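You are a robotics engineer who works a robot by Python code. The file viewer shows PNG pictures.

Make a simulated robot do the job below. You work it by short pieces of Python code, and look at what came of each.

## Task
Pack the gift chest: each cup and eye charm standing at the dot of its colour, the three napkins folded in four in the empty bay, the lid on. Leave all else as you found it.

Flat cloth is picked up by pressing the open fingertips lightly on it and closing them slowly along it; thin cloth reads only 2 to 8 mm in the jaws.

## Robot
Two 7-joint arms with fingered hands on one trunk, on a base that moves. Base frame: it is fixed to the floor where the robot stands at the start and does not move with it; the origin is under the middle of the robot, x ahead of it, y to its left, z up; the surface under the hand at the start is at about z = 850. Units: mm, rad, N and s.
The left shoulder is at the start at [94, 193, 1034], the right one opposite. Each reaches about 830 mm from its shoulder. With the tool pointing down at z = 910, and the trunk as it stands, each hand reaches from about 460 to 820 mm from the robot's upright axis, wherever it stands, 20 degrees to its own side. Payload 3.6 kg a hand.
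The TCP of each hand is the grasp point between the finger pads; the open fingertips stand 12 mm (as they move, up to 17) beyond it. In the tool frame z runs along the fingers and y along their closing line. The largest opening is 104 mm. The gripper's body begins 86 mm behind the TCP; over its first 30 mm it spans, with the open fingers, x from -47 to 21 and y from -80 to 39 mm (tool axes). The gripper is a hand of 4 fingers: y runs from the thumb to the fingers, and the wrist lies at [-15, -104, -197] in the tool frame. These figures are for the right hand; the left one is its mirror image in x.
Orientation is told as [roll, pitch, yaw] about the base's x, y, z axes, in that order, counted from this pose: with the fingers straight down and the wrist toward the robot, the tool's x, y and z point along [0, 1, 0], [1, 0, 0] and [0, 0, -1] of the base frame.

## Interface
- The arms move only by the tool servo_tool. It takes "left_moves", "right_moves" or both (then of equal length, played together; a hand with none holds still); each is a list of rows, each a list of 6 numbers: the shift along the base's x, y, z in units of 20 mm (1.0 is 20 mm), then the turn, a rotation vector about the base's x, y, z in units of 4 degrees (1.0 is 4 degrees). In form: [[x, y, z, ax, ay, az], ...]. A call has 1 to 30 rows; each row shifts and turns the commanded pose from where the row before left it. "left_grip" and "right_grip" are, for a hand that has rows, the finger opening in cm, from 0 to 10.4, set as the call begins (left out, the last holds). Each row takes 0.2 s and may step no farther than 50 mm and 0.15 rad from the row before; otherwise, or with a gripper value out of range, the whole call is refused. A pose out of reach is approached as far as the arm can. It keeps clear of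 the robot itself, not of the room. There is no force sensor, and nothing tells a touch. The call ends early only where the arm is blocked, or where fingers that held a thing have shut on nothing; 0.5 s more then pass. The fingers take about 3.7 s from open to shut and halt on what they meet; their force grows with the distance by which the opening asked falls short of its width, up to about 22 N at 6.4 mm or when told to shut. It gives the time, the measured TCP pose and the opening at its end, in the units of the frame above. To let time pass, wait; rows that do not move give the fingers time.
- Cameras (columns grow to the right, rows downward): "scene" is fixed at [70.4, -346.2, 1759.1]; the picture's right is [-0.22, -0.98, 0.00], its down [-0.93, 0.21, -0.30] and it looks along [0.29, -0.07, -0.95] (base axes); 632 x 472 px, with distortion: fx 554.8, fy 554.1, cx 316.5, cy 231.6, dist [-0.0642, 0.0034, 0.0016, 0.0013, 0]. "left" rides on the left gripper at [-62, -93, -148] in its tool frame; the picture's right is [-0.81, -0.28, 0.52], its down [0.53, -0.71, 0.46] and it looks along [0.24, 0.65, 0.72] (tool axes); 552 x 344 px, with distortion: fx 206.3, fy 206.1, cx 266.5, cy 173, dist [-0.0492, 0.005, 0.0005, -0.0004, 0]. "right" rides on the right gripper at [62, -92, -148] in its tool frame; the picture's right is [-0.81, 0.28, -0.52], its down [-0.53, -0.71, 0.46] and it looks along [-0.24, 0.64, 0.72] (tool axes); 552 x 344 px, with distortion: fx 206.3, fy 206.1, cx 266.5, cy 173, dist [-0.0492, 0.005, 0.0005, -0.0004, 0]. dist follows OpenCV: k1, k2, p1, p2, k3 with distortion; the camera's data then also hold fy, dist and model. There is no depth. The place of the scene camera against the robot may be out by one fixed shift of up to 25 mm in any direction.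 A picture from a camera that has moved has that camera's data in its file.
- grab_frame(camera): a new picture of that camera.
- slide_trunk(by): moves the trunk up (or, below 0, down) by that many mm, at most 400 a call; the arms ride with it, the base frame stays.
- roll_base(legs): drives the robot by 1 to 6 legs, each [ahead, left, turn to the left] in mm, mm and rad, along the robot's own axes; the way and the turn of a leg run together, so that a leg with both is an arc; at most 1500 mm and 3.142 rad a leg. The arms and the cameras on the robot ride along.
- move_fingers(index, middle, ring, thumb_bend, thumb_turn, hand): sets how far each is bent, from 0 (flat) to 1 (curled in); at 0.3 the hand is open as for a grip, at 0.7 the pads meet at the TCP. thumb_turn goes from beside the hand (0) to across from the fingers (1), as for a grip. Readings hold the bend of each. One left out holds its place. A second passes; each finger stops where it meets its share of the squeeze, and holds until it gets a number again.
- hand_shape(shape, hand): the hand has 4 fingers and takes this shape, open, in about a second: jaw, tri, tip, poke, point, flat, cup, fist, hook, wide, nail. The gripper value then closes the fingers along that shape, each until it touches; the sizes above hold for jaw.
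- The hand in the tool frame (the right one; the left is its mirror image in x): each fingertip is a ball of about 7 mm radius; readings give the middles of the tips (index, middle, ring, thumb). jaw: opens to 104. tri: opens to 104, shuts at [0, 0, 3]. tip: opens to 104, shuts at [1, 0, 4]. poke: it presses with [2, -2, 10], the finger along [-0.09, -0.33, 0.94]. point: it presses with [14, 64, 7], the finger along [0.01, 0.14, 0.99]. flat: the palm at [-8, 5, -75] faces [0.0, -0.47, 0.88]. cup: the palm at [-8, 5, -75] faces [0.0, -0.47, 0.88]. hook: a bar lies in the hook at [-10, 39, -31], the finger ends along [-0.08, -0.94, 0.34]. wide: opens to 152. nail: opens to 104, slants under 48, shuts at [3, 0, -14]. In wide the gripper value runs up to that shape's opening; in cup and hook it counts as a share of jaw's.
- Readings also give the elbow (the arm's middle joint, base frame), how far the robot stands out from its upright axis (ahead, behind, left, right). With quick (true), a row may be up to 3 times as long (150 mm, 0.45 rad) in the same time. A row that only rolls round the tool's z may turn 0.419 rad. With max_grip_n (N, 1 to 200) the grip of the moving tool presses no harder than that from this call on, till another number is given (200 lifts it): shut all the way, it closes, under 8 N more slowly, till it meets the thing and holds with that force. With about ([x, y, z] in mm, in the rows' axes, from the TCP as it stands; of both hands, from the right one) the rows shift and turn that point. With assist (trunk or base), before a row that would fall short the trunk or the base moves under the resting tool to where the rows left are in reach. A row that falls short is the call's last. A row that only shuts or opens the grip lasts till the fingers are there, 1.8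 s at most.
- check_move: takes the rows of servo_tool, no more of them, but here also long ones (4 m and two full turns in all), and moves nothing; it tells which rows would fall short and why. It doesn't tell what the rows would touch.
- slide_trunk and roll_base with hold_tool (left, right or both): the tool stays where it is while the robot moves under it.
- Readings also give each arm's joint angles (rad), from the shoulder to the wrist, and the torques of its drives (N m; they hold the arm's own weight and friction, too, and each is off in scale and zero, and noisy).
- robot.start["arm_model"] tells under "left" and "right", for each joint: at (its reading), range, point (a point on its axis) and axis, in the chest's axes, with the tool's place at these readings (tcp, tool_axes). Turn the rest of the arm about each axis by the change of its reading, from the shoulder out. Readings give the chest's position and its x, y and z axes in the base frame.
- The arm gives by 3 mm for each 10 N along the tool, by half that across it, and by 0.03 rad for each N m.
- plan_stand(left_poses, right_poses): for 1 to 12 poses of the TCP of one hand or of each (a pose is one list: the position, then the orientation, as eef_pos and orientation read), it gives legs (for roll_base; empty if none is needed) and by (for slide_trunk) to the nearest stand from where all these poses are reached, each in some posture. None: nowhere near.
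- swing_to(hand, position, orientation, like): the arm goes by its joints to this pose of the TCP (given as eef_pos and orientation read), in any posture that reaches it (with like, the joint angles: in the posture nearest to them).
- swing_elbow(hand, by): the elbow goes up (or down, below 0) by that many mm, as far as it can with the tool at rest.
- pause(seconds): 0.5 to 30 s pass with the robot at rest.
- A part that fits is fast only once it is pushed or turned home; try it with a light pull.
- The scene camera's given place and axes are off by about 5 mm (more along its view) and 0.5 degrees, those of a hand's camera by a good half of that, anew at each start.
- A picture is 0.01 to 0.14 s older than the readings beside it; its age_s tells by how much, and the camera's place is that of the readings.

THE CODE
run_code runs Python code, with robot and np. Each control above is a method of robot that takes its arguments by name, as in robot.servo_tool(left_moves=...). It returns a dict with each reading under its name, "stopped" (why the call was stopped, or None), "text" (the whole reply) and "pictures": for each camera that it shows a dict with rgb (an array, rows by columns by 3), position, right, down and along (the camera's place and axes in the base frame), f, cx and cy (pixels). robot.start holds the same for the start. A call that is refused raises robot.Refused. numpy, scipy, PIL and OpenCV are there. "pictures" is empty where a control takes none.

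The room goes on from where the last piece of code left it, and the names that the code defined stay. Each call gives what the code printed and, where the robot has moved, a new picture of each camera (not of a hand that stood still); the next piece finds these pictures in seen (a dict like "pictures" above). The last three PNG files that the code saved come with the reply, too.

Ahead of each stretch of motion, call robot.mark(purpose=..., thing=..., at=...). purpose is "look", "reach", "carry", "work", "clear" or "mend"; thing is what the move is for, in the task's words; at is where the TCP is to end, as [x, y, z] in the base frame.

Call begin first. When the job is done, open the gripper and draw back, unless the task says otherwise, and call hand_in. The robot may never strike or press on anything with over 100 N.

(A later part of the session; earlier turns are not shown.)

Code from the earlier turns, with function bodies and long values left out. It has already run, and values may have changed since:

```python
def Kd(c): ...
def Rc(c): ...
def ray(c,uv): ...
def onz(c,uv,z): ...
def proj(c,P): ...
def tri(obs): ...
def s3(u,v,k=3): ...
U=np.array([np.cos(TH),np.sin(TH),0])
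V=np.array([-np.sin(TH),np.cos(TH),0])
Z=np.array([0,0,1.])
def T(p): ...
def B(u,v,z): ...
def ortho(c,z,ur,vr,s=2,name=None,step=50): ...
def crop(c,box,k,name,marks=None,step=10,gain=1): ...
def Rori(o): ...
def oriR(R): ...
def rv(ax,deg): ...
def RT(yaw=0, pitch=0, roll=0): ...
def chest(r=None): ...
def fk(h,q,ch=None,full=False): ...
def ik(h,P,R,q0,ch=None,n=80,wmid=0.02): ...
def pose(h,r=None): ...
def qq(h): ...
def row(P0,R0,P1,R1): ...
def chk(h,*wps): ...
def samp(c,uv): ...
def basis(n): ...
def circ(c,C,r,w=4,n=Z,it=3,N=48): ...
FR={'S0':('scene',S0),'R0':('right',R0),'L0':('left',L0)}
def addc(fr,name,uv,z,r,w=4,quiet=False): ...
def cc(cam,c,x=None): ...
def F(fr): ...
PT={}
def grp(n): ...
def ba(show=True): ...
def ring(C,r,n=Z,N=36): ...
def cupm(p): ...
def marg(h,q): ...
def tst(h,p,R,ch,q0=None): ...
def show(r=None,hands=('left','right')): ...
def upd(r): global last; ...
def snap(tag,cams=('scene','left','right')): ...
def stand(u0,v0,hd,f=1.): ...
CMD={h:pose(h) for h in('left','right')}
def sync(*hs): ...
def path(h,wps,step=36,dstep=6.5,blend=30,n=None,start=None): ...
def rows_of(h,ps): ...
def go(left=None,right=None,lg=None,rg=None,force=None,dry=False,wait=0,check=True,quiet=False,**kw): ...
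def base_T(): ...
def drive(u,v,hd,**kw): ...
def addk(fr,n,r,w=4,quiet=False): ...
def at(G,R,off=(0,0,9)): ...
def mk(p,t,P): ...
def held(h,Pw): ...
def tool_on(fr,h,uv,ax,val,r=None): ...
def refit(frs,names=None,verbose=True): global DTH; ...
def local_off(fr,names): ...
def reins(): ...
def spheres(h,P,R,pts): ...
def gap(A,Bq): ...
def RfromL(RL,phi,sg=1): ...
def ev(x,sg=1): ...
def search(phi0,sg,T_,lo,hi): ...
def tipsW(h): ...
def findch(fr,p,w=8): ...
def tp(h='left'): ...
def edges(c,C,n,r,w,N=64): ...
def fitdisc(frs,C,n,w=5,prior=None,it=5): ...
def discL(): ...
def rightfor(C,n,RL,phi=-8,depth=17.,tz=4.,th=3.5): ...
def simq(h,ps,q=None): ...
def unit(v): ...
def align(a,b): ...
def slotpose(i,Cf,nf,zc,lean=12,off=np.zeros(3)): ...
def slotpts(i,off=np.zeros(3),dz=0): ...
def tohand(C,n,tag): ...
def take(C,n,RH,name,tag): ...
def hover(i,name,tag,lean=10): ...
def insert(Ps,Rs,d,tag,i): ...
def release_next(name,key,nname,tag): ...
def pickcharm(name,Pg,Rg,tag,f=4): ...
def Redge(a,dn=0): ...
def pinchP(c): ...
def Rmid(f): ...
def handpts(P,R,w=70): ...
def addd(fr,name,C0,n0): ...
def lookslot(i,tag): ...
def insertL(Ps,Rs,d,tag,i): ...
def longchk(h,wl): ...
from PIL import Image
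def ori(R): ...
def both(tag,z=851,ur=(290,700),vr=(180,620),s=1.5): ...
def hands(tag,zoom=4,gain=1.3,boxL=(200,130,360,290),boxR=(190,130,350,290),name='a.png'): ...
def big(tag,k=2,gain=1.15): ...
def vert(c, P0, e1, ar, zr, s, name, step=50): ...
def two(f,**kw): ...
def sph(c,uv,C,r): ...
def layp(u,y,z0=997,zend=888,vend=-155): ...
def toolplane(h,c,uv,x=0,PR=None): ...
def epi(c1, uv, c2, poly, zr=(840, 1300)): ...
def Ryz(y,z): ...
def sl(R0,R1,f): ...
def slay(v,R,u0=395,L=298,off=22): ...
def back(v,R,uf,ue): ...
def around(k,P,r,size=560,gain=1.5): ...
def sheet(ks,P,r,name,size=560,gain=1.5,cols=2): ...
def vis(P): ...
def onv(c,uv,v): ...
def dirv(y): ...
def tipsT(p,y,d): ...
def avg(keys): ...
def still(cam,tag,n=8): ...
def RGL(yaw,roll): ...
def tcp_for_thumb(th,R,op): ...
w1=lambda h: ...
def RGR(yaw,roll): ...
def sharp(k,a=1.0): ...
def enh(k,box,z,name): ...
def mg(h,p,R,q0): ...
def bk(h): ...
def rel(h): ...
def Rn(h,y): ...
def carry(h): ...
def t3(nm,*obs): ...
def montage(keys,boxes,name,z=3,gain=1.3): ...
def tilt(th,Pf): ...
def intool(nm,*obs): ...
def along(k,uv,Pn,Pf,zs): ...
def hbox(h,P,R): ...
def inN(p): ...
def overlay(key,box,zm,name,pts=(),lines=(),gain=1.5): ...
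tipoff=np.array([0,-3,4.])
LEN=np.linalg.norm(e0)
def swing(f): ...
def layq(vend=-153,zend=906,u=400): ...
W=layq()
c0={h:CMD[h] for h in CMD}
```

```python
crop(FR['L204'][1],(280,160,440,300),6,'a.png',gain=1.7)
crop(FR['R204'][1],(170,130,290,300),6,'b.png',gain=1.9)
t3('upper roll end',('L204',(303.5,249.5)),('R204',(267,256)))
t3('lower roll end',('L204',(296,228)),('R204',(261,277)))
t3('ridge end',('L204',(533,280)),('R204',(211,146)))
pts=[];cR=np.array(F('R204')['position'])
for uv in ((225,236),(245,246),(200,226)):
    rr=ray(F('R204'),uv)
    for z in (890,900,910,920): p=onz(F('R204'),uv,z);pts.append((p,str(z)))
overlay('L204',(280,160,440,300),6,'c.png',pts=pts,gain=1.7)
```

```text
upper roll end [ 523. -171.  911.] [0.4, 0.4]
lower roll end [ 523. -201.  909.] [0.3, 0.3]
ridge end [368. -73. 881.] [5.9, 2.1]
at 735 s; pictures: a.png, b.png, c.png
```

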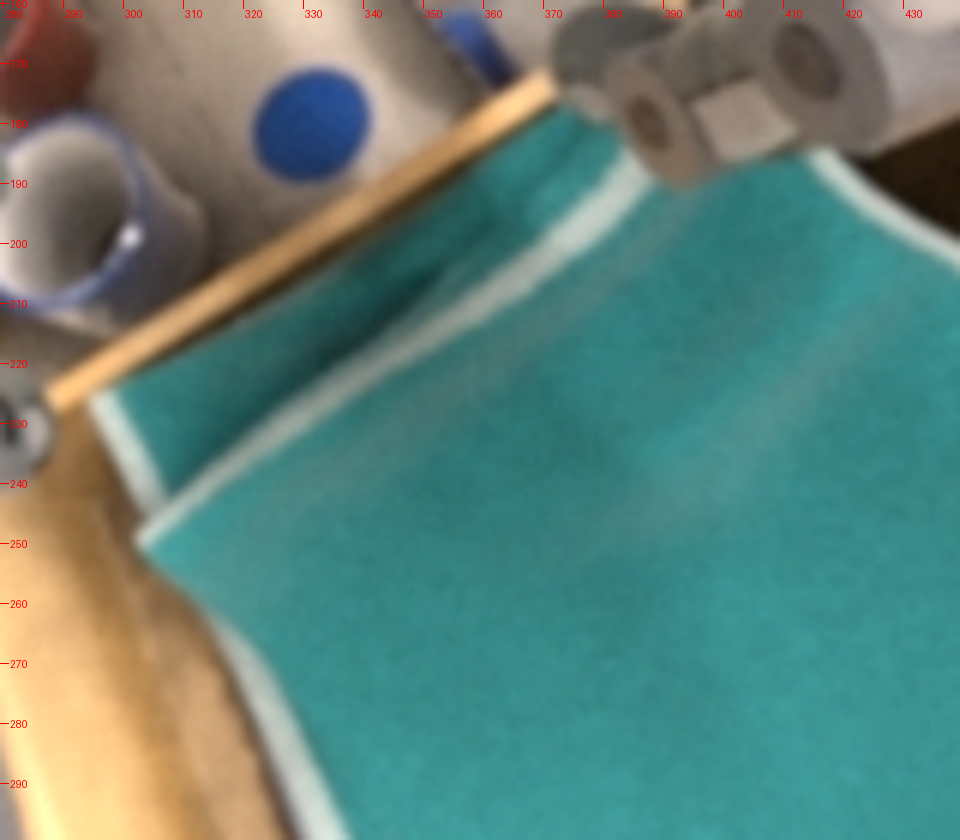

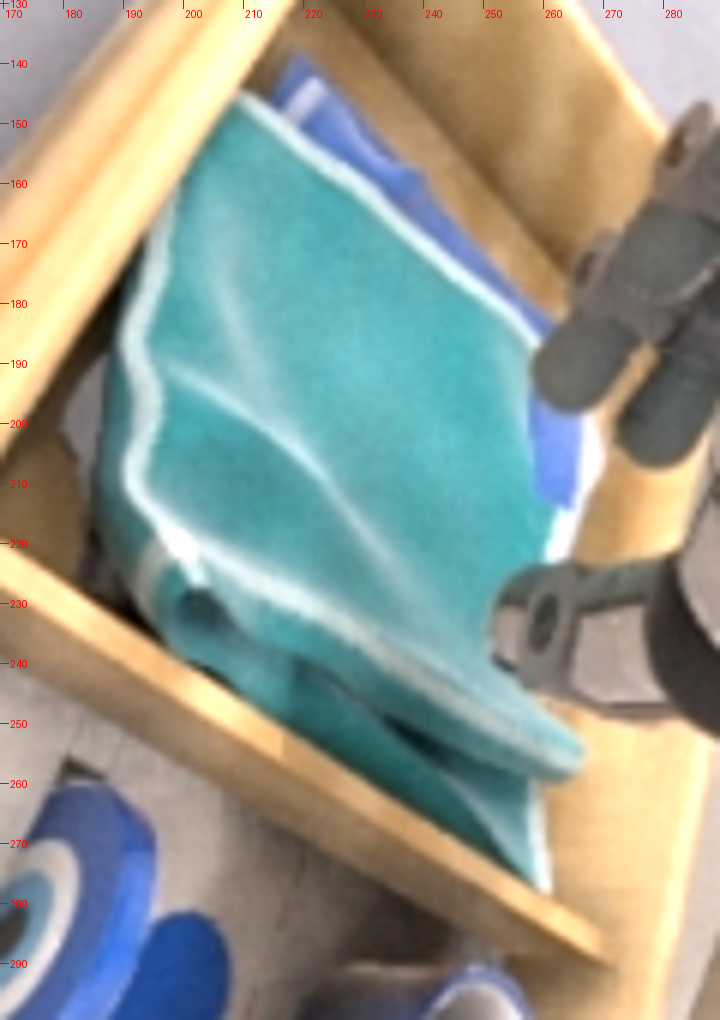

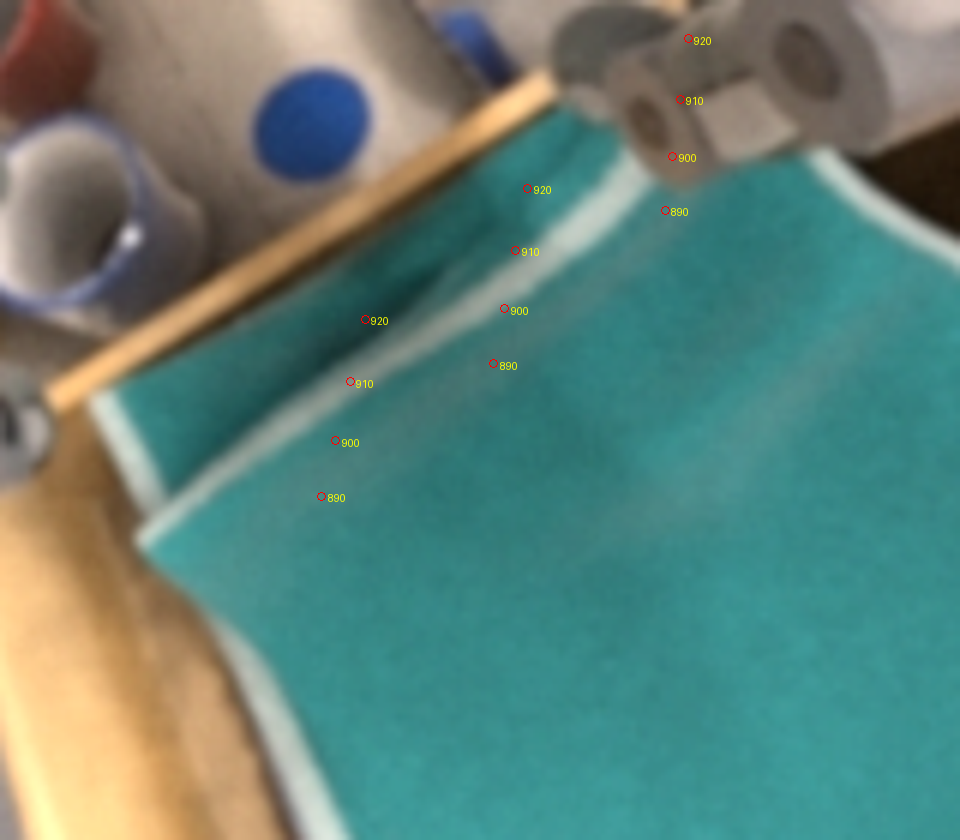

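```python
Hc=B(806,255,872);L=[]
for k in FR:
    if k[0] in 'LR':
        try: c=F(k)
        except Exception as e: continue
        q=(Hc-np.array(c['position']))@Rc(c)
        if q[2]>50:
            uv=proj(c,Hc)
            if 15<uv[0]<537 and 15<uv[1]<329 and np.hypot(q[0],q[1])/q[2]<1.6: L.append((round(np.linalg.norm(q)),k,np.round(uv).astype(int).tolist()))
L.sort();print(L[:60])
```

```text
[(306, 'R117', [218, 48]), (340, 'R57', [312, 99]), (343, 'R59', [312, 109]), (350, 'R60', [317, 102]), (352, 'R58', [312, 96]), (353, 'R56', [298, 114]), (364, 'L117', [181, 146]), (380, 'L94', [501, 127]), (385, 'R137', [441, 293]), (386, 'L37', [115, 244]), (386, 'R136', [440, 294]), (387, 'L40', [113, 246]), (390, 'R130', [446, 294]), (391, 'L123', [304, 18]), (391, 'L39', [121, 246]), (391, 'R128', [403, 298]), (391, 'R129', [402, 297]), (392, 'L122', [304, 17]), (392, 'L38', [125, 246]), (399, 'R119', [256, 31]), (400, 'R120', [257, 31]), (404, 'L119', [284, 26]), (404, 'L120', [284, 25]), (404, 'R132', [422, 295]), (404, 'R68', [305, 78]), (404, 'R97', [443, 279]), (405, 'R98', [442, 280]), (408, 'R183', [228, 99]), (409, 'R131', [414, 295]), (409, 'R135', [415, 296]), (411, 'L196', [19, 195]), (412, 'R118', [247, 47]), (413, 'L124', [302, 42]), (414, 'R121', [246, 50]), (415, 'R124', [246, 50]), (416, 'L118', [291, 46]), (417, 'R187', [477, 313]), (417, 'R188', [478, 313]), (418, 'L183', [304, 99]), (419, 'L121', [293, 47]), (421, 'R170', [394, 102]), (421, 'R99', [413, 282]), (434, 'R55', [273, 130]), (438, 'R189', [436, 313]), (440, 'L198', [19, 139]), (440, 'L199', [18, 138]), (448, 'R169', [349, 136]), (450, 'L151', [300, 87]), (450, 'R151', [252, 97]), (452, 'L148', [207, 160]), (452, 'R156', [439, 327]), (459, 'R65', [313, 62]), (460, 'R66', [313, 64]), (465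, 'L128', [58, 322]), (472, 'L83', [330, 311]), (473, 'L84', [330, 311]), (476, 'L147', [208, 169]), (477, 'L149', [230, 165]), (479, 'L129', [53, 324]), (486, 'L146', [217, 171])]
at 735 s; pictures: none, as the robot has not moved
```

```python
sheet(['R117','R57','R56','R183','L183','R170','L151','R200','R195'],Hc,65,'a.png',size=420,gain=1.3,cols=3)
snap('205',('scene',));still('scene','205',6)
crop(FR['S205'][1],(0,0,250,120),5,'b.png',gain=1.1)
```

```text
at 735 s; pictures: a.png, b.png
```

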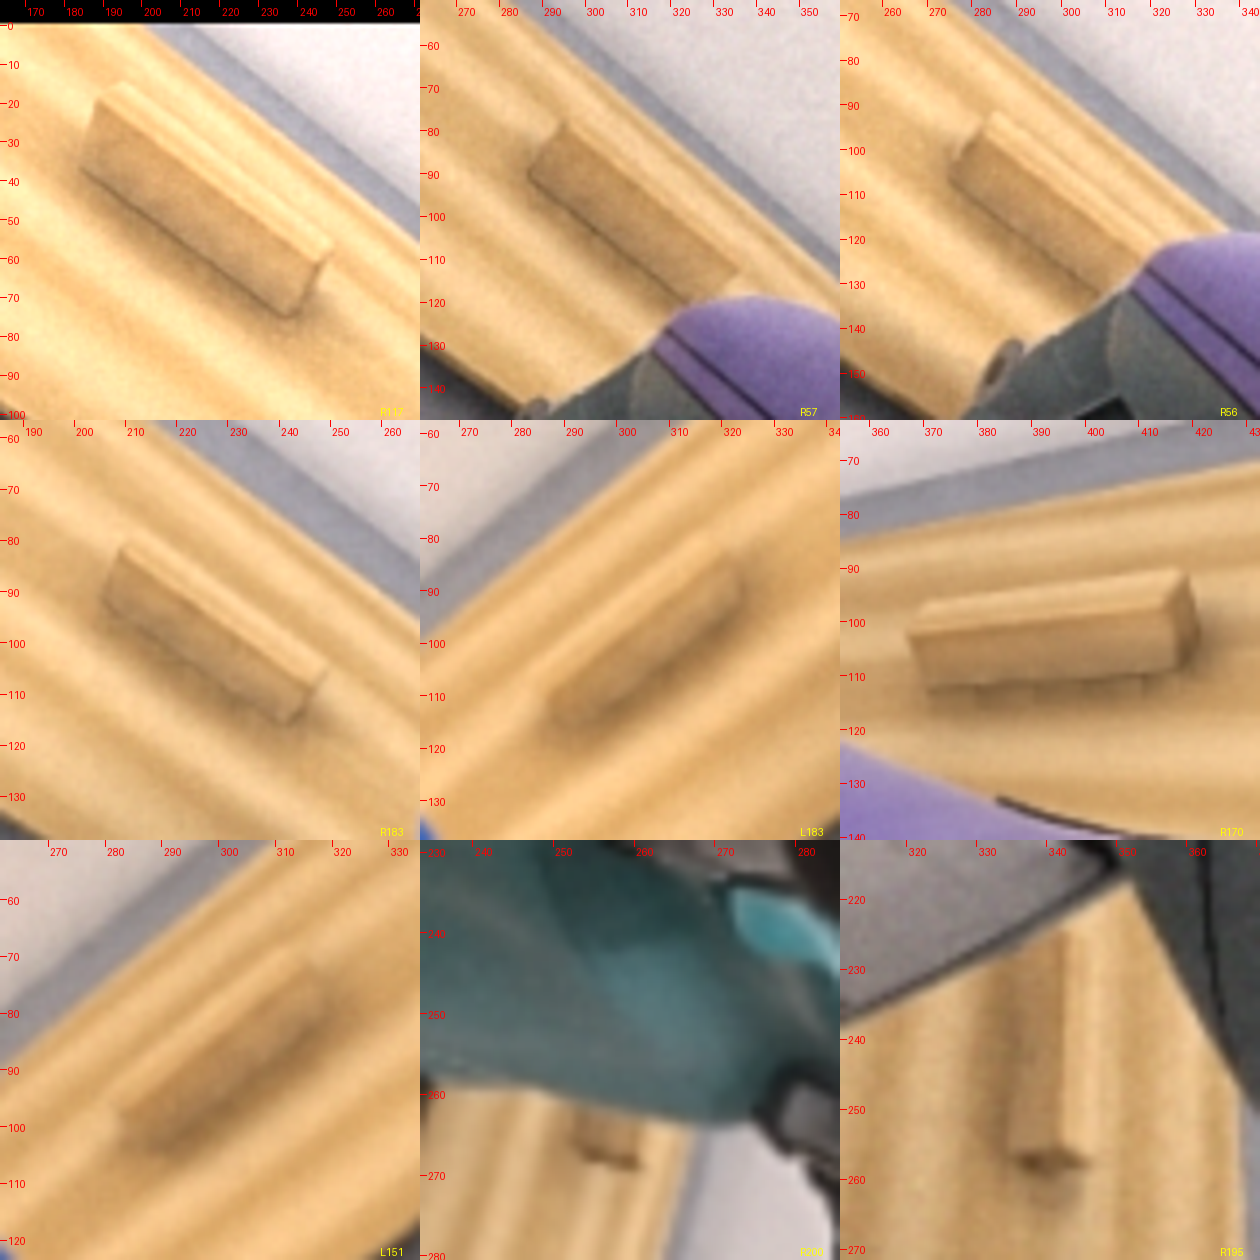

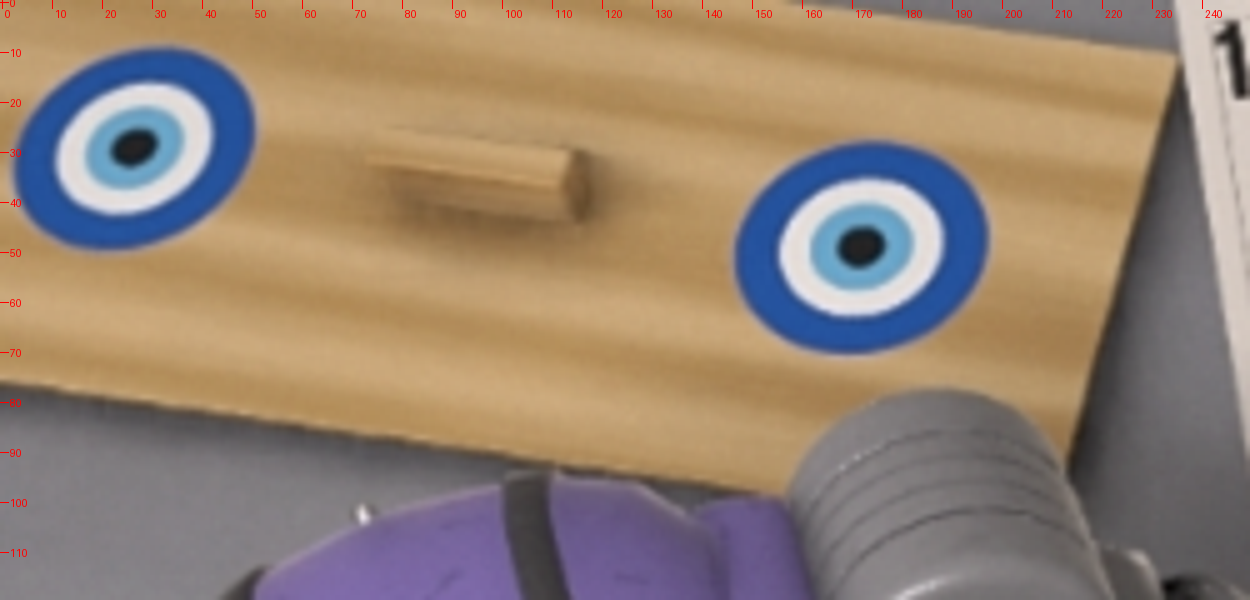

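```python
from scipy.optimize import least_squares
OB=[('R117',(-1,1,0),(183.9,36.9)),('R117',(-1,1,1),(188.5,19.7)),('R117',(1,1,1),(194.7,14.9)),('R117',(-1,-1,0),(237.6,75.4)),('R117',(-1,-1,1),(244.3,61.8)),('R117',(1,-1,1),(248.7,56.4)),
('R170',(-1,1,1),(366.9,101.7)),('R170',(-1,1,0),(370.6,112.5)),('R170',(1,1,1),(370.2,96.5)),('R170',(-1,-1,1),(415.1,97.3)),('R170',(-1,-1,0),(417.7,109)),('R170',(1,-1,1),(418.3,89.9)),('R170',(1,-1,0),(421.2,101.7)),
('R183',(-1,1,1),(209.6,81.4)),('R183',(-1,1,0),(205.1,91.2)),('R183',(-1,-1,0),(242.1,115.8)),('R183',(-1,-1,1),(246.9,108.3)),('R183',(1,-1,1),(249.3,105.6)),
('S205',(-1,1,1),(73,32.5)),('S205',(-1,-1,1),(111,36.5)),('S205',(1,-1,1),(114,29.5)),('S205',(-1,-1,0),(114.5,44)),('S205',(1,-1,0),(118,37))]
def hp(x,s): return B(x[0]+s[0]*x[2]/2,x[1]+s[1]*x[3]/2,x[4]+s[2]*x[5])
f=lambda x:np.concatenate([np.array(proj(F(k),hp(x,s)))-uv for k,s,uv in OB])
r=least_squares(f,[806,255,15,70,859,22]);print(r.x.round(1),np.abs(r.fun).max(),r.fun.std());print(r.fun.reshape(-1,2).round(1).tolist())
print({k:T(v).round(1) for k,v in PT.items() if 'lid' in k})
```

```text
[803.3 256.2  16.1  77.8 863.5  21.9] 1.2400165841591217 0.6059329398393233
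[[-0.0, -1.0], [0.1, -1.2], [0.9, 0.9], [-0.4, 0.2], [0.4, -0.3], [0.4, 0.8], [0.1, 0.1], [0.1, -0.9], [0.9, -0.2], [-0.3, -0.7], [-0.2, -0.5], [0.6, 0.3], [0.2, 0.4], [-1.0, 0.5], [-0.4, 0.0], [-1.2, 0.9], [-0.8, 0.5], [-0.3, -1.1], [-0.1, -0.9], [0.3, 0.6], [-0.1, 0.7], [0.5, 0.2], [-0.4, 0.5]]
{'lid1': array([804.7, 106.4, 861.8]), 'lid2': array([802.6, 406. , 861.8])}
at 735 s; pictures: none, as the robot has not moved
```

```python
sheet(['R57','R56','R59','R190','R194','R195'],B(694,5,858),45,'a.png',size=420,gain=1.4,cols=3)
sheet(['R117','R185','R184','R183','L117','R170'],B(692,506,858),45,'b.png',size=420,gain=1.4,cols=3)
crop(FR['S186'][1],(240,60,500,160),5,'c.png',gain=1.05)
```

```text
at 735 s; pictures: a.png, b.png, c.png
```

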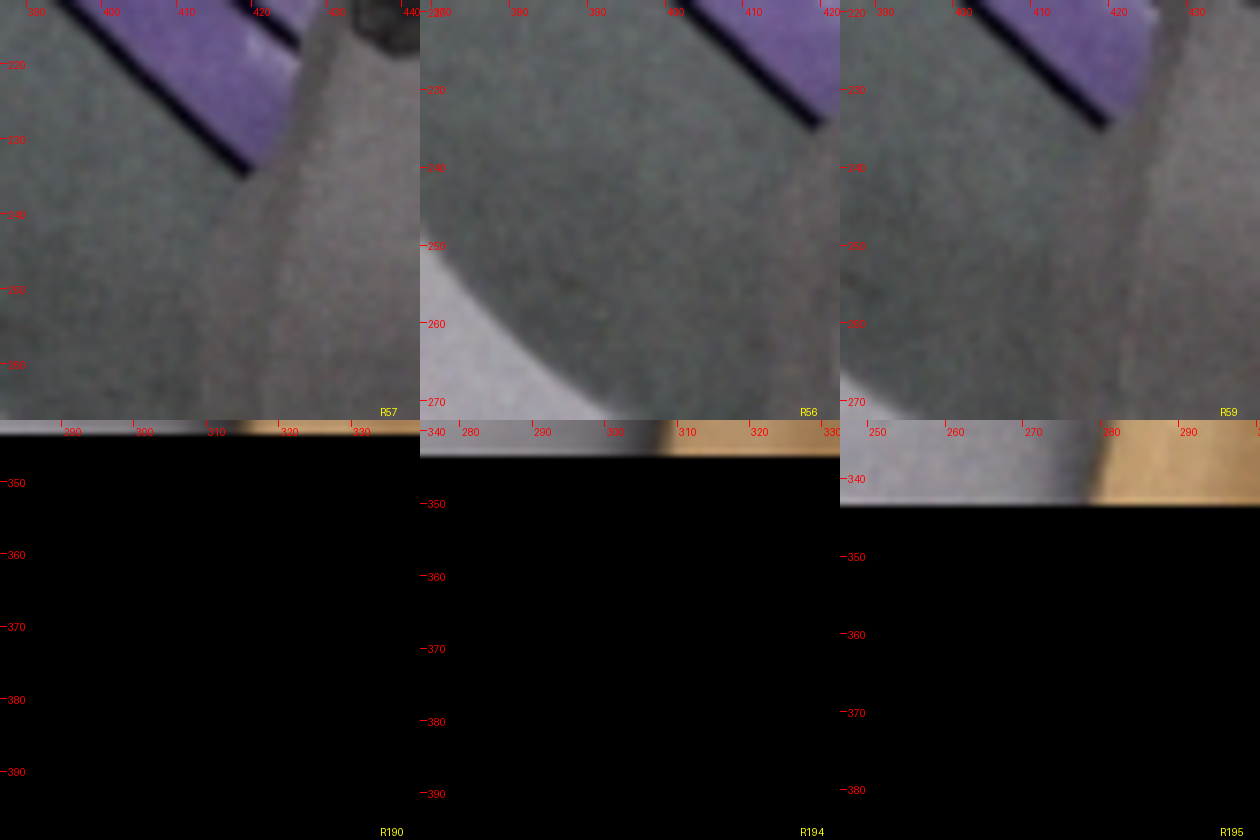

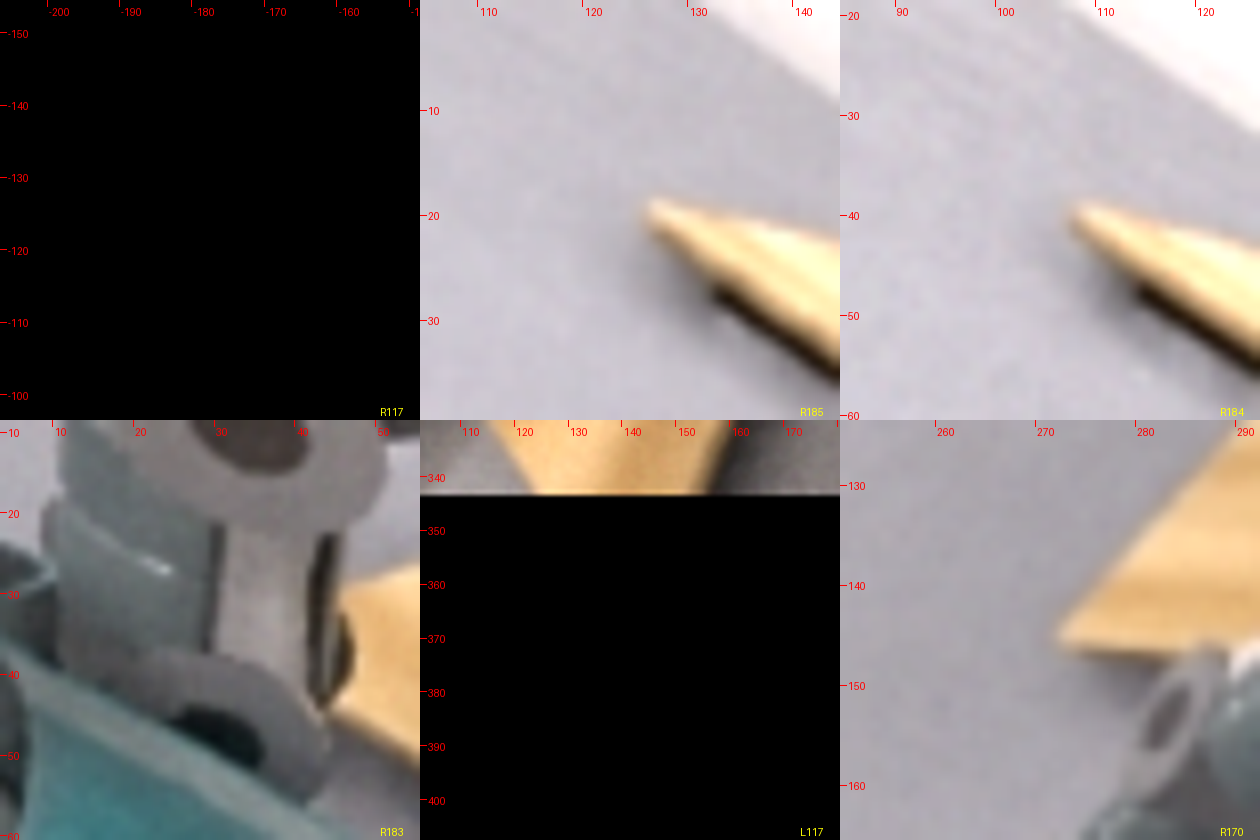

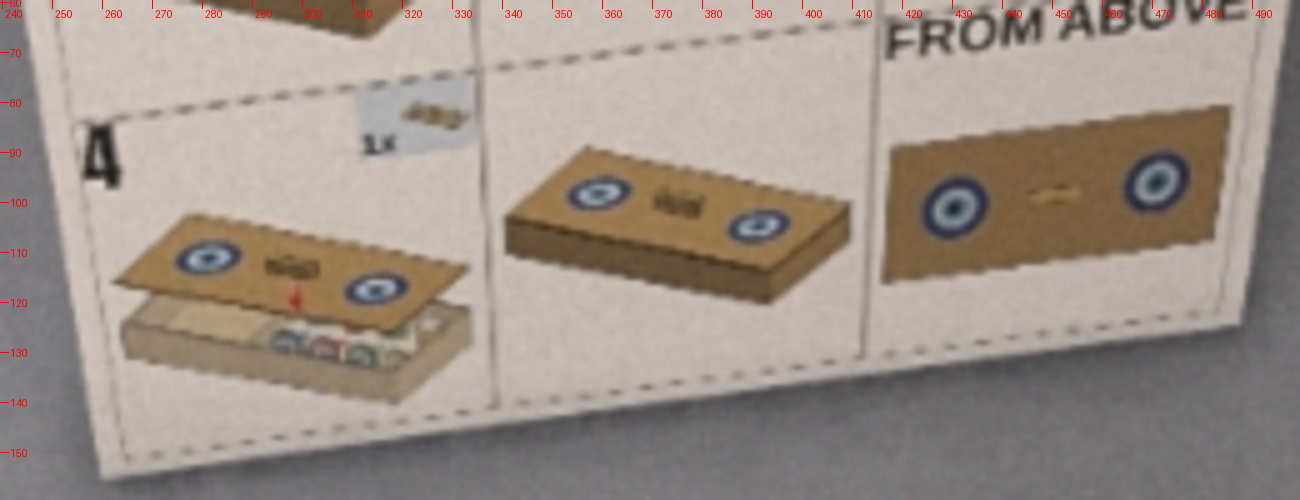

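```python
c=F('R196');C=np.array(c['position']);ax=B(-46.1,125.3,0)
for nm,uv in (('waist side',(131,12)),('waist bottom',(65,38)),('knee L',(131,158)),('knee R',(62,178)),('thigh',(118,95))):
    d=ray(c,uv);s=((ax-C)[:2]@d[:2])/(d[:2]@d[:2]);p=C+d*s;print(nm,'closest',T(p).round(),round(np.linalg.norm((p-ax)[:2])),[ (u,T(C+d*(u-T(C)[0])/(d@U)).round().tolist()) for u in (60,100,140)])
Image.fromarray(FR['R196'][1]['rgb'][0:230,0:330]).resize((1320,920),Image.BICUBIC).save('a.png')
HP=B(803.5,256.2,878);CP=B(456.1,-247.3,878+65)
for f_,nm in ((1,'trunk180'),(.5,'trunk90'),(0,'trunk0')):
  for bu,bv in ((-46,12),(20,12),(60,12),(60,-40),(100,12)):
    ch=stand(bu,bv,0.5,f_)
    print(nm,bu,bv,[ (p,tst('left',HP,RT(0,p),ch,qq('left')),tst('left',CP,RT(0,p),ch,qq('left'))) for p in (0,15,25)])
```

```text
waist side closest [-11. 215. 951.] 96 [(60, [60.0, 187.0, 993.0]), (100, [100.0, 171.0, 1017.0]), (140, [140.0, 155.0, 1040.0])]
waist bottom closest [-48. 113. 859.] 13 [(60, [60.0, 96.0, 938.0]), (100, [100.0, 90.0, 968.0]), (140, [140.0, 84.0, 997.0])]
knee L closest [  1. 232. 412.] 116 [(60, [60.0, 205.0, 520.0]), (100, [100.0, 188.0, 594.0]), (140, [140.0, 170.0, 667.0])]
knee R closest [-42.  18. 316.] 107 [(60, [60.0, 22.0, 507.0]), (100, [100.0, 24.0, 582.0]), (140, [140.0, 26.0, 657.0])]
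thigh closest [-21. 197. 723.] 76 [(60, [60.0, 169.0, 810.0]), (100, [100.0, 155.0, 853.0]), (140, [140.0, 141.0, 896.0])]
trunk180 -46 12 [(0, 'X 142', 'X 43'), (15, 'X 130', 'X 27'), (25, 'X 57', 'X 24')]
trunk180 20 12 [(0, 'X 48', 'X 21'), (15, 'ok 0.37/j4 q4=0.41 ez1111', 'X 24'), (25, 'ok 0.66/j4 q4=0.70 ez1079', 'X 25')]
trunk180 60 12 [(0, 'ok 0.41/j4 q4=0.45 ez1127', 'X 24'), (15, 'ok 0.91/j4 q4=0.94 ez1091', 'X 34'), (25, 'ok 0.96/j2 q4=1.07 ez1060', 'X 35')]
trunk180 60 -40 [(0, 'X 2', 'ok 0.14/j2 q4=1.61 ez1155'), (15, 'ok 0.83/j4 q4=0.86 ez1097', 'ok 0.08/j2 q4=1.69 ez1164'), (25, 'ok 0.96/j4 q4=1.00 ez1071', 'ok 0.08/j2 q4=1.70 ez959')]
trunk180 100 12 [(0, 'ok 0.92/j4 q4=0.96 ez1113', 'X 35'), (15, 'ok 1.07/j2 q4=1.23 ez1084', 'X 48'), (25, 'ok 1.08/j2 q4=1.32 ez1053', 'X 48')]
trunk90 -46 12 [(0, 'X 85', 'X 29'), (15, 'X 76', 'X 21'), (25, 'X 9', 'X 24')]
trunk90 20 12 [(0, 'X 11', 'X 21'), (15, 'ok 0.88/j4 q4=0.92 ez1044', 'X 34'), (25, 'ok 0.98/j2 q4=1.09 ez1017', 'X 45')]
trunk90 60 12 [(0, 'ok 0.85/j4 q4=0.88 ez1065', 'X 29'), (15, 'ok 1.06/j2 q4=1.22 ez1036', 'X 52'), (25, 'ok 1.11/j2 q4=1.35 ez1009', 'X 65')]
trunk90 60 -40 [(0, 'ok 0.76/j4 q4=0.80 ez1068', 'ok 0.13/j2 q4=1.68 ez1162'), (15, 'ok 1.13/j4 q4=1.16 ez1040', 'ok 0.05/j2 q4=1.78 ez1182'), (25, 'ok 1.19/j2 q4=1.30 ez1018', 'X 7')]
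trunk90 100 12 [(0, 'ok 0.92/j6 q4=1.20 ez1060', 'X 44'), (15, 'ok 1.05/j4 q4=1.46 ez1033', 'X 74'), (25, 'ok 0.94/j4 q4=1.57 ez1008', 'X 94')]
trunk0 -46 12 [(0, 'X 59', 'X 28'), (15, 'X 32', 'X 20'), (25, 'ok 0.69/j4 q4=0.73 ez987', 'X 26')]
trunk0 20 12 [(0, 'ok 0.57/j4 q4=0.61 ez1030', 'X 19'), (15, 'ok 0.99/j1 q4=1.10 ez987', 'X 33'), (25, 'ok 1.07/j2 q4=1.28 ez962', 'X 49')]
trunk0 60 12 [(0, 'ok 0.79/j6 q4=1.03 ez1012', 'X 24'), (15, 'ok 0.97/j6 q4=1.37 ez981', 'X 47'), (25, 'ok 1.00/j4 q4=1.51 ez958', 'X 69')]
trunk0 60 -40 [(0, 'ok 0.81/j6 q4=0.96 ez1013', 'ok 0.14/j2 q4=1.66 ez1162'), (15, 'ok 1.03/j6 q4=1.31 ez983', 'ok 0.08/j2 q4=1.78 ez1169'), (25, 'ok 1.05/j4 q4=1.46 ez964', 'X 1')]
trunk0 100 12 [(0, 'ok 0.73/j6 q4=1.31 ez1006', 'X 34'), (15, 'ok 0.91/j6 q4=1.59 ez979', 'X 64'), (25, 'ok 0.80/j4 q4=1.72 ez958', 'X 89')]
at 735 s; pictures: a.png
```

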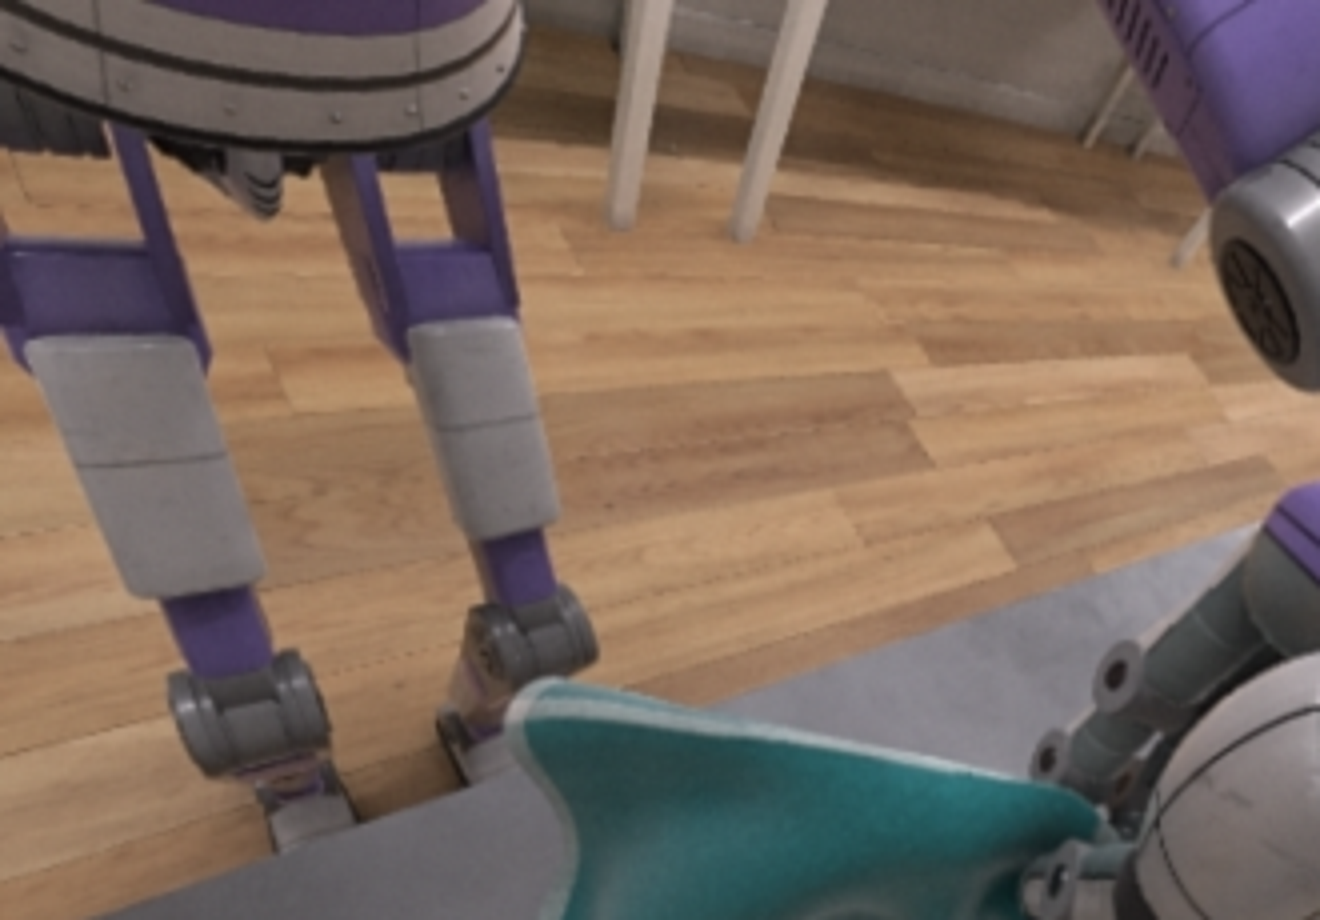

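```python
for hd in (0,-10,-20):
  for bu,bv in ((60,-60),(80,-60),(80,-100),(95,-100),(50,0),(70,-20)):
    ch=stand(bu,bv,hd,1)
    print(hd,bu,bv,tst('left',HP,RT(0.4),ch,qq('left')),'|',tst('left',HP+Z*40,RT(0.4),ch,qq('left')),'|',tst('left',CP,RT(0.2),ch,qq('left')),'|',tst('left',B(465,150,965),RT(0.2),ch,qq('left')))
ps=robot.plan_stand(left_poses=[list(map(float,P))+list(map(float,ori(RT(0.3)))) for P in (HP,HP+Z*40,CP,B(465,150,965))]);print(ps['text'][:500])
```

```text
0 60 -60 X 6 | ok 0.34/j4 q4=0.38 ez1150 | ok 0.21/j2 q4=1.70 ez1166 | X 2
0 80 -60 ok 0.59/j4 q4=0.62 ez1121 | ok 0.70/j4 q4=0.73 ez1137 | ok 0.19/j2 q4=1.75 ez1177 | X 30
0 80 -100 ok 0.37/j4 q4=0.40 ez1129 | ok 0.54/j4 q4=0.58 ez1142 | ok 0.30/j6 q4=1.91 ez1187 | X 18
0 95 -100 ok 0.64/j4 q4=0.67 ez1120 | ok 0.74/j4 q4=0.77 ez1136 | ok 0.28/j2 q4=1.94 ez1197 | X 40
0 50 0 X 4 | ok 0.37/j4 q4=0.40 ez1149 | ok 0.03/j2 q4=1.41 ez1138 | ok 0.05/j4 q4=2.46 ez1151
0 70 -20 ok 0.56/j4 q4=0.59 ez1122 | ok 0.68/j4 q4=0.71 ez1138 | ok 0.08/j2 q4=1.56 ez1153 | X 17
-10 60 -60 ok 0.71/j4 q4=0.74 ez1123 | ok 0.80/j4 q4=0.84 ez1140 | ok 0.30/j6 q4=1.84 ez1191 | X 47
-10 80 -60 ok 0.90/j4 q4=0.94 ez1124 | ok 0.98/j4 q4=1.01 ez1141 | ok 0.30/j6 q4=1.88 ez1202 | X 79
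-10 80 -100 ok 0.79/j4 q4=0.82 ez1125 | ok 0.87/j4 q4=0.90 ez1142 | ok 0.30/j6 q4=2.03 ez1209 | X 62
-10 95 -100 ok 0.92/j4 q4=0.96 ez1127 | ok 0.99/j4 q4=1.03 ez1144 | ok 0.30/j6 q4=2.06 ez1218 | X 86
-10 50 0 ok 0.74/j4 q4=0.78 ez1121 | ok 0.83/j4 q4=0.86 ez1138 | ok 0.22/j2 q4=1.56 ez1170 | X 34
-10 70 -20 ok 0.90/j4 q4=0.94 ez1121 | ok 0.97/j4 q4=1.01 ez1138 | ok 0.25/j2 q4=1.69 ez1187 | X 65
-20 60 -60 ok 0.94/j4 q4=0.97 ez1138 | ok 1.01/j4 q4=1.04 ez1154 | ok 0.30/j6 q4=1.97 ez1211 | X 92
-20 80 -60 ok 1.09/j4 q4=1.12 ez1145 | ok 1.15/j4 q4=1.18 ez1159 | ok 0.30/j6 q4=2.01 ez1222 | X 130
-20 80 -100 ok 0.98/j4 q4=1.01 ez1145 | ok 1.05/j4 q4=1.08 ez1161 | ok 0.30/j6 q4=2.15 ez1229 | X 97
-20 95 -100 ok 1.08/j4 q4=1.12 ez1152 | ok 1.15/j4 q4=1.18 ez1167 | ok 0.30/j6 q4=2.18 ez1236 | X 123
-20 50 0 ok 0.99/j4 q4=1.02 ez1132 | ok 1.05/j4 q4=1.09 ez1148 | ok 0.30/j6 q4=1.71 ez1193 | X 84
-20 70 -20 ok 1.10/j4 q4=1.13 ez1138 | ok 1.14/j6 q4=1.20 ez1154 | ok 0.30/j6 q4=1.83 ez1208 | X 121
legs: [[150.0, -150.0, 0.0], [0.0, 0.0, -0.524]]
by: -200.0
at 735 s; pictures: scene
```

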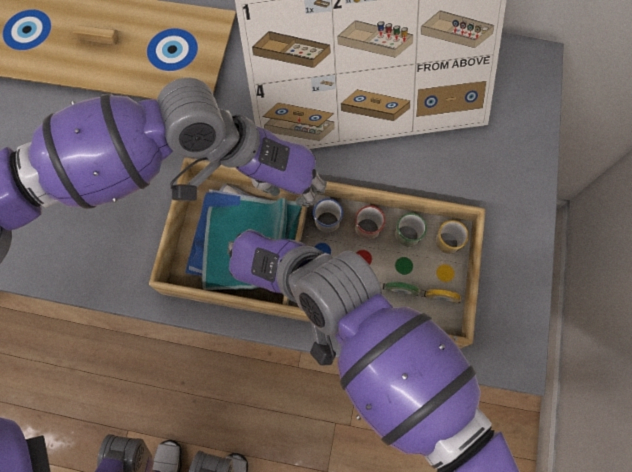

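```python
S=F('S186')
print('wall base',[T(onz(S,uv,0)).round().tolist() for uv in ((541,440),(556,230),(549,440),(566,215))],'table end',[T(onz(S,uv,850.5)).round().tolist() for uv in ((545,393),(563,44))])
t3('card top-left',('L196',(205,0)),('S186',(236,5)))
print('card bl',T(onz(S,(260,155),851)).round())
# card's left edge: ray of the scene pixel against the edge's plane in L196
c=F('L196');C=np.array(c['position']);n=np.cross(ray(c,(247,136)),ray(c,(203,2)))
for uv in ((260,155),(250,95),(243,50),(235,2)):
    d=ray(S,uv);C2=np.array(S['position']);print(uv,T(C2+d*((C-C2)@n)/(d@n)).round())
chB=stand(-60,-130,0.4)
for P,R in ((B(230,-460,1000),RT(30,10)),(B(240,-440,980),RT(60,0,-10)),(B(230,-400,960),RT(80,0,-10)),(B(230,-430,940),RT(50,0,0)),(B(240,-450,950),RT(20,0,0))):
    q,e,a,pts=ik('right',P,R,qq('right'),chB,n=60,wmid=.01);print(T(P),round(e),q.round(2).tolist(),'elbow',T(pts[3]).round(),'wrist',T(pts[5]).round())
```

```text
wall base [[244.0, -975.0, 0.0], [924.0, -982.0, 0.0], [248.0, -999.0, 0.0], [985.0, -1014.0, -0.0]] table end [[299.0, -639.0, 850.0], [971.0, -640.0, 850.0]]
card top-left [ 745.  -64. 1106.] [8.5, 8.7]
card bl [ 620. -107.  851.]
(260, 155) [ 616. -109.  861.]
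(250, 95) [673. -89. 962.]
(243, 50) [ 711.  -76. 1028.]
(235, 2) [ 747.  -63. 1092.]
[ 230. -460. 1000.] 0 [1.78, 2.23, -1.62, 2.47, 1.85, -0.56, -0.49] elbow [-159. -586. 1246.] wrist [ 119. -542. 1176.]
[ 240. -440.  980.] 0 [1.71, 2.0, -1.51, 2.43, 1.83, -0.75, -0.84] elbow [ -95. -616. 1243.] wrist [ 171. -521. 1177.]
[ 230. -400.  960.] 0 [1.65, 1.87, -1.52, 2.42, 1.93, -0.8, -1.14] elbow [ -56. -627. 1235.] wrist [ 193. -499. 1157.]
[ 230. -430.  940.] 0 [1.59, 1.94, -1.58, 2.4, 1.77, -0.63, -0.62] elbow [ -74. -621. 1245.] wrist [ 174. -520. 1137.]
[ 240. -450.  950.] 14 [1.57, 2.03, -1.57, 2.49, 1.14, -0.58, 0.34] elbow [ -96. -613. 1256.] wrist [ 150. -508. 1146.]
at 735 s; pictures: none, as the robot has not moved
```

```python
WL=[(B(520,-60,1005),RT(-66,0,4)),(B(570,110,990),RT(-30,0,1)),(B(682,238.5,940),RT(0.4))]
WR=[(B(360,-270,1005),RT(66,0,-16)),(B(300,-380,998),RT(38,0,-6)),(B(266,-430,990),RT(15))]
go(left=WL,right=WR,dry=True)
for h,w in (('left',WL),('right',WR)):
    s=simq(h,path(h,w));print(h,s[len(s)//2],s[-1],max(x[1] for x in s))
```

```text
16 rows: every row is in reach
left fingertips at the last pose, as now bent (base frame): [[736.0, -68.0, 936.0], [742.0, -51.0, 936.0], [724.0, -26.0, 996.0], [703.0, -44.0, 937.0]]
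right fingertips at the last pose, as now bent (base frame): [[96.0, -494.0, 988.0], [93.0, -512.0, 987.0], [65.0, -524.0, 1047.0], [56.0, -497.0, 988.0]]
left ([1.83, 0.58, -1.39, 1.52, 1.22, -1.04, 0.31], np.float64(0.0), [284.0, 357.0, 1170.0]) ([1.75, 0.46, -1.27, 0.83, 1.03, -0.96, 0.42], np.float64(0.0), [297.0, 322.0, 1147.0]) 0.0
right ([1.81, 1.88, -1.48, 2.21, 1.78, -0.83, -0.59], np.float64(0.0), [-49.0, -484.0, 1225.0]) ([1.68, 2.11, -1.48, 2.17, 1.79, -0.71, -0.3], np.float64(0.0), [-112.0, -461.0, 1254.0]) 0.0
at 735 s; pictures: scene
```

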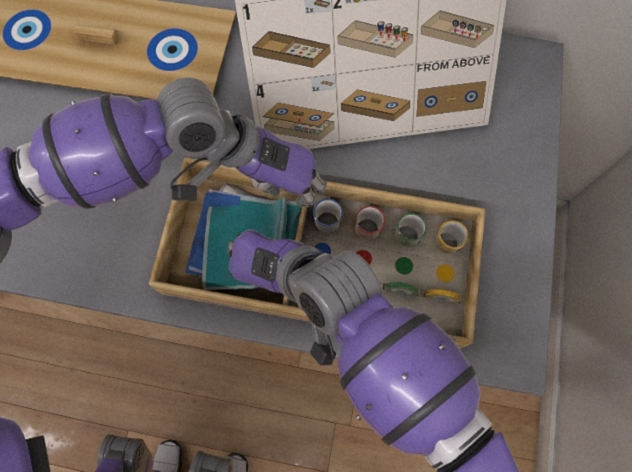

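```python
mk('reach','lid',B(803.5,256.2,878))
go(left=WL,right=WR,lg=46)
show();snap('206');still('scene','206',10);still('right','206',5);still('left','206',5)
crop(FR['S206'][1],(140,145,500,360),3,'a.png',gain=1.3)
ortho(F('S206'),890,(335,580),(-225,20),4,'b.png')
```

```text
left T [682.4 239.4 939.9] err [ 0.4  0.9 -0.1] [-0.3  0.   0.3] w 44.2 t 738.9
right T [ 267.6 -429.6  991.1] err [1.6 0.4 1.1] [-0.2  0.   0.1] w 24.6 t 738.9
t 738.9 stopped None
left T [682.4 239.4 939.9] rpyT [-0.3 -0.1  0.7] w 44.2 tri q [1.885, 0.473, -1.611, 0.831, 1.269, -0.841, 0.496] elbT [ 299.3  325.6 1176. ]
   bend [0.52, 0.52, 0.95, 0.54, 1.0] tips [[-9.5, 29.6, 4.2], [8.7, 29.8, 3.9], [24.7, -7.3, -56.3], [-0.1, -31.1, 3.5]]
right T [ 267.6 -429.6  991.1] rpyT [-0.2  0.  15.1] w 24.6 tri q [2.114, 2.114, -1.709, 2.168, 1.644, -0.942, -0.244] elbT [-118.7 -461.  1190. ]
   bend [0.61, 0.61, 0.95, 0.61, 1.0] tips [[9.3, 19.6, 2.0], [-8.7, 19.7, 4.3], [-26.2, -6.9, -55.9], [0.0, -20.5, 3.0]]
at 739 s; pictures: scene, right, left, a.png, b.png
```

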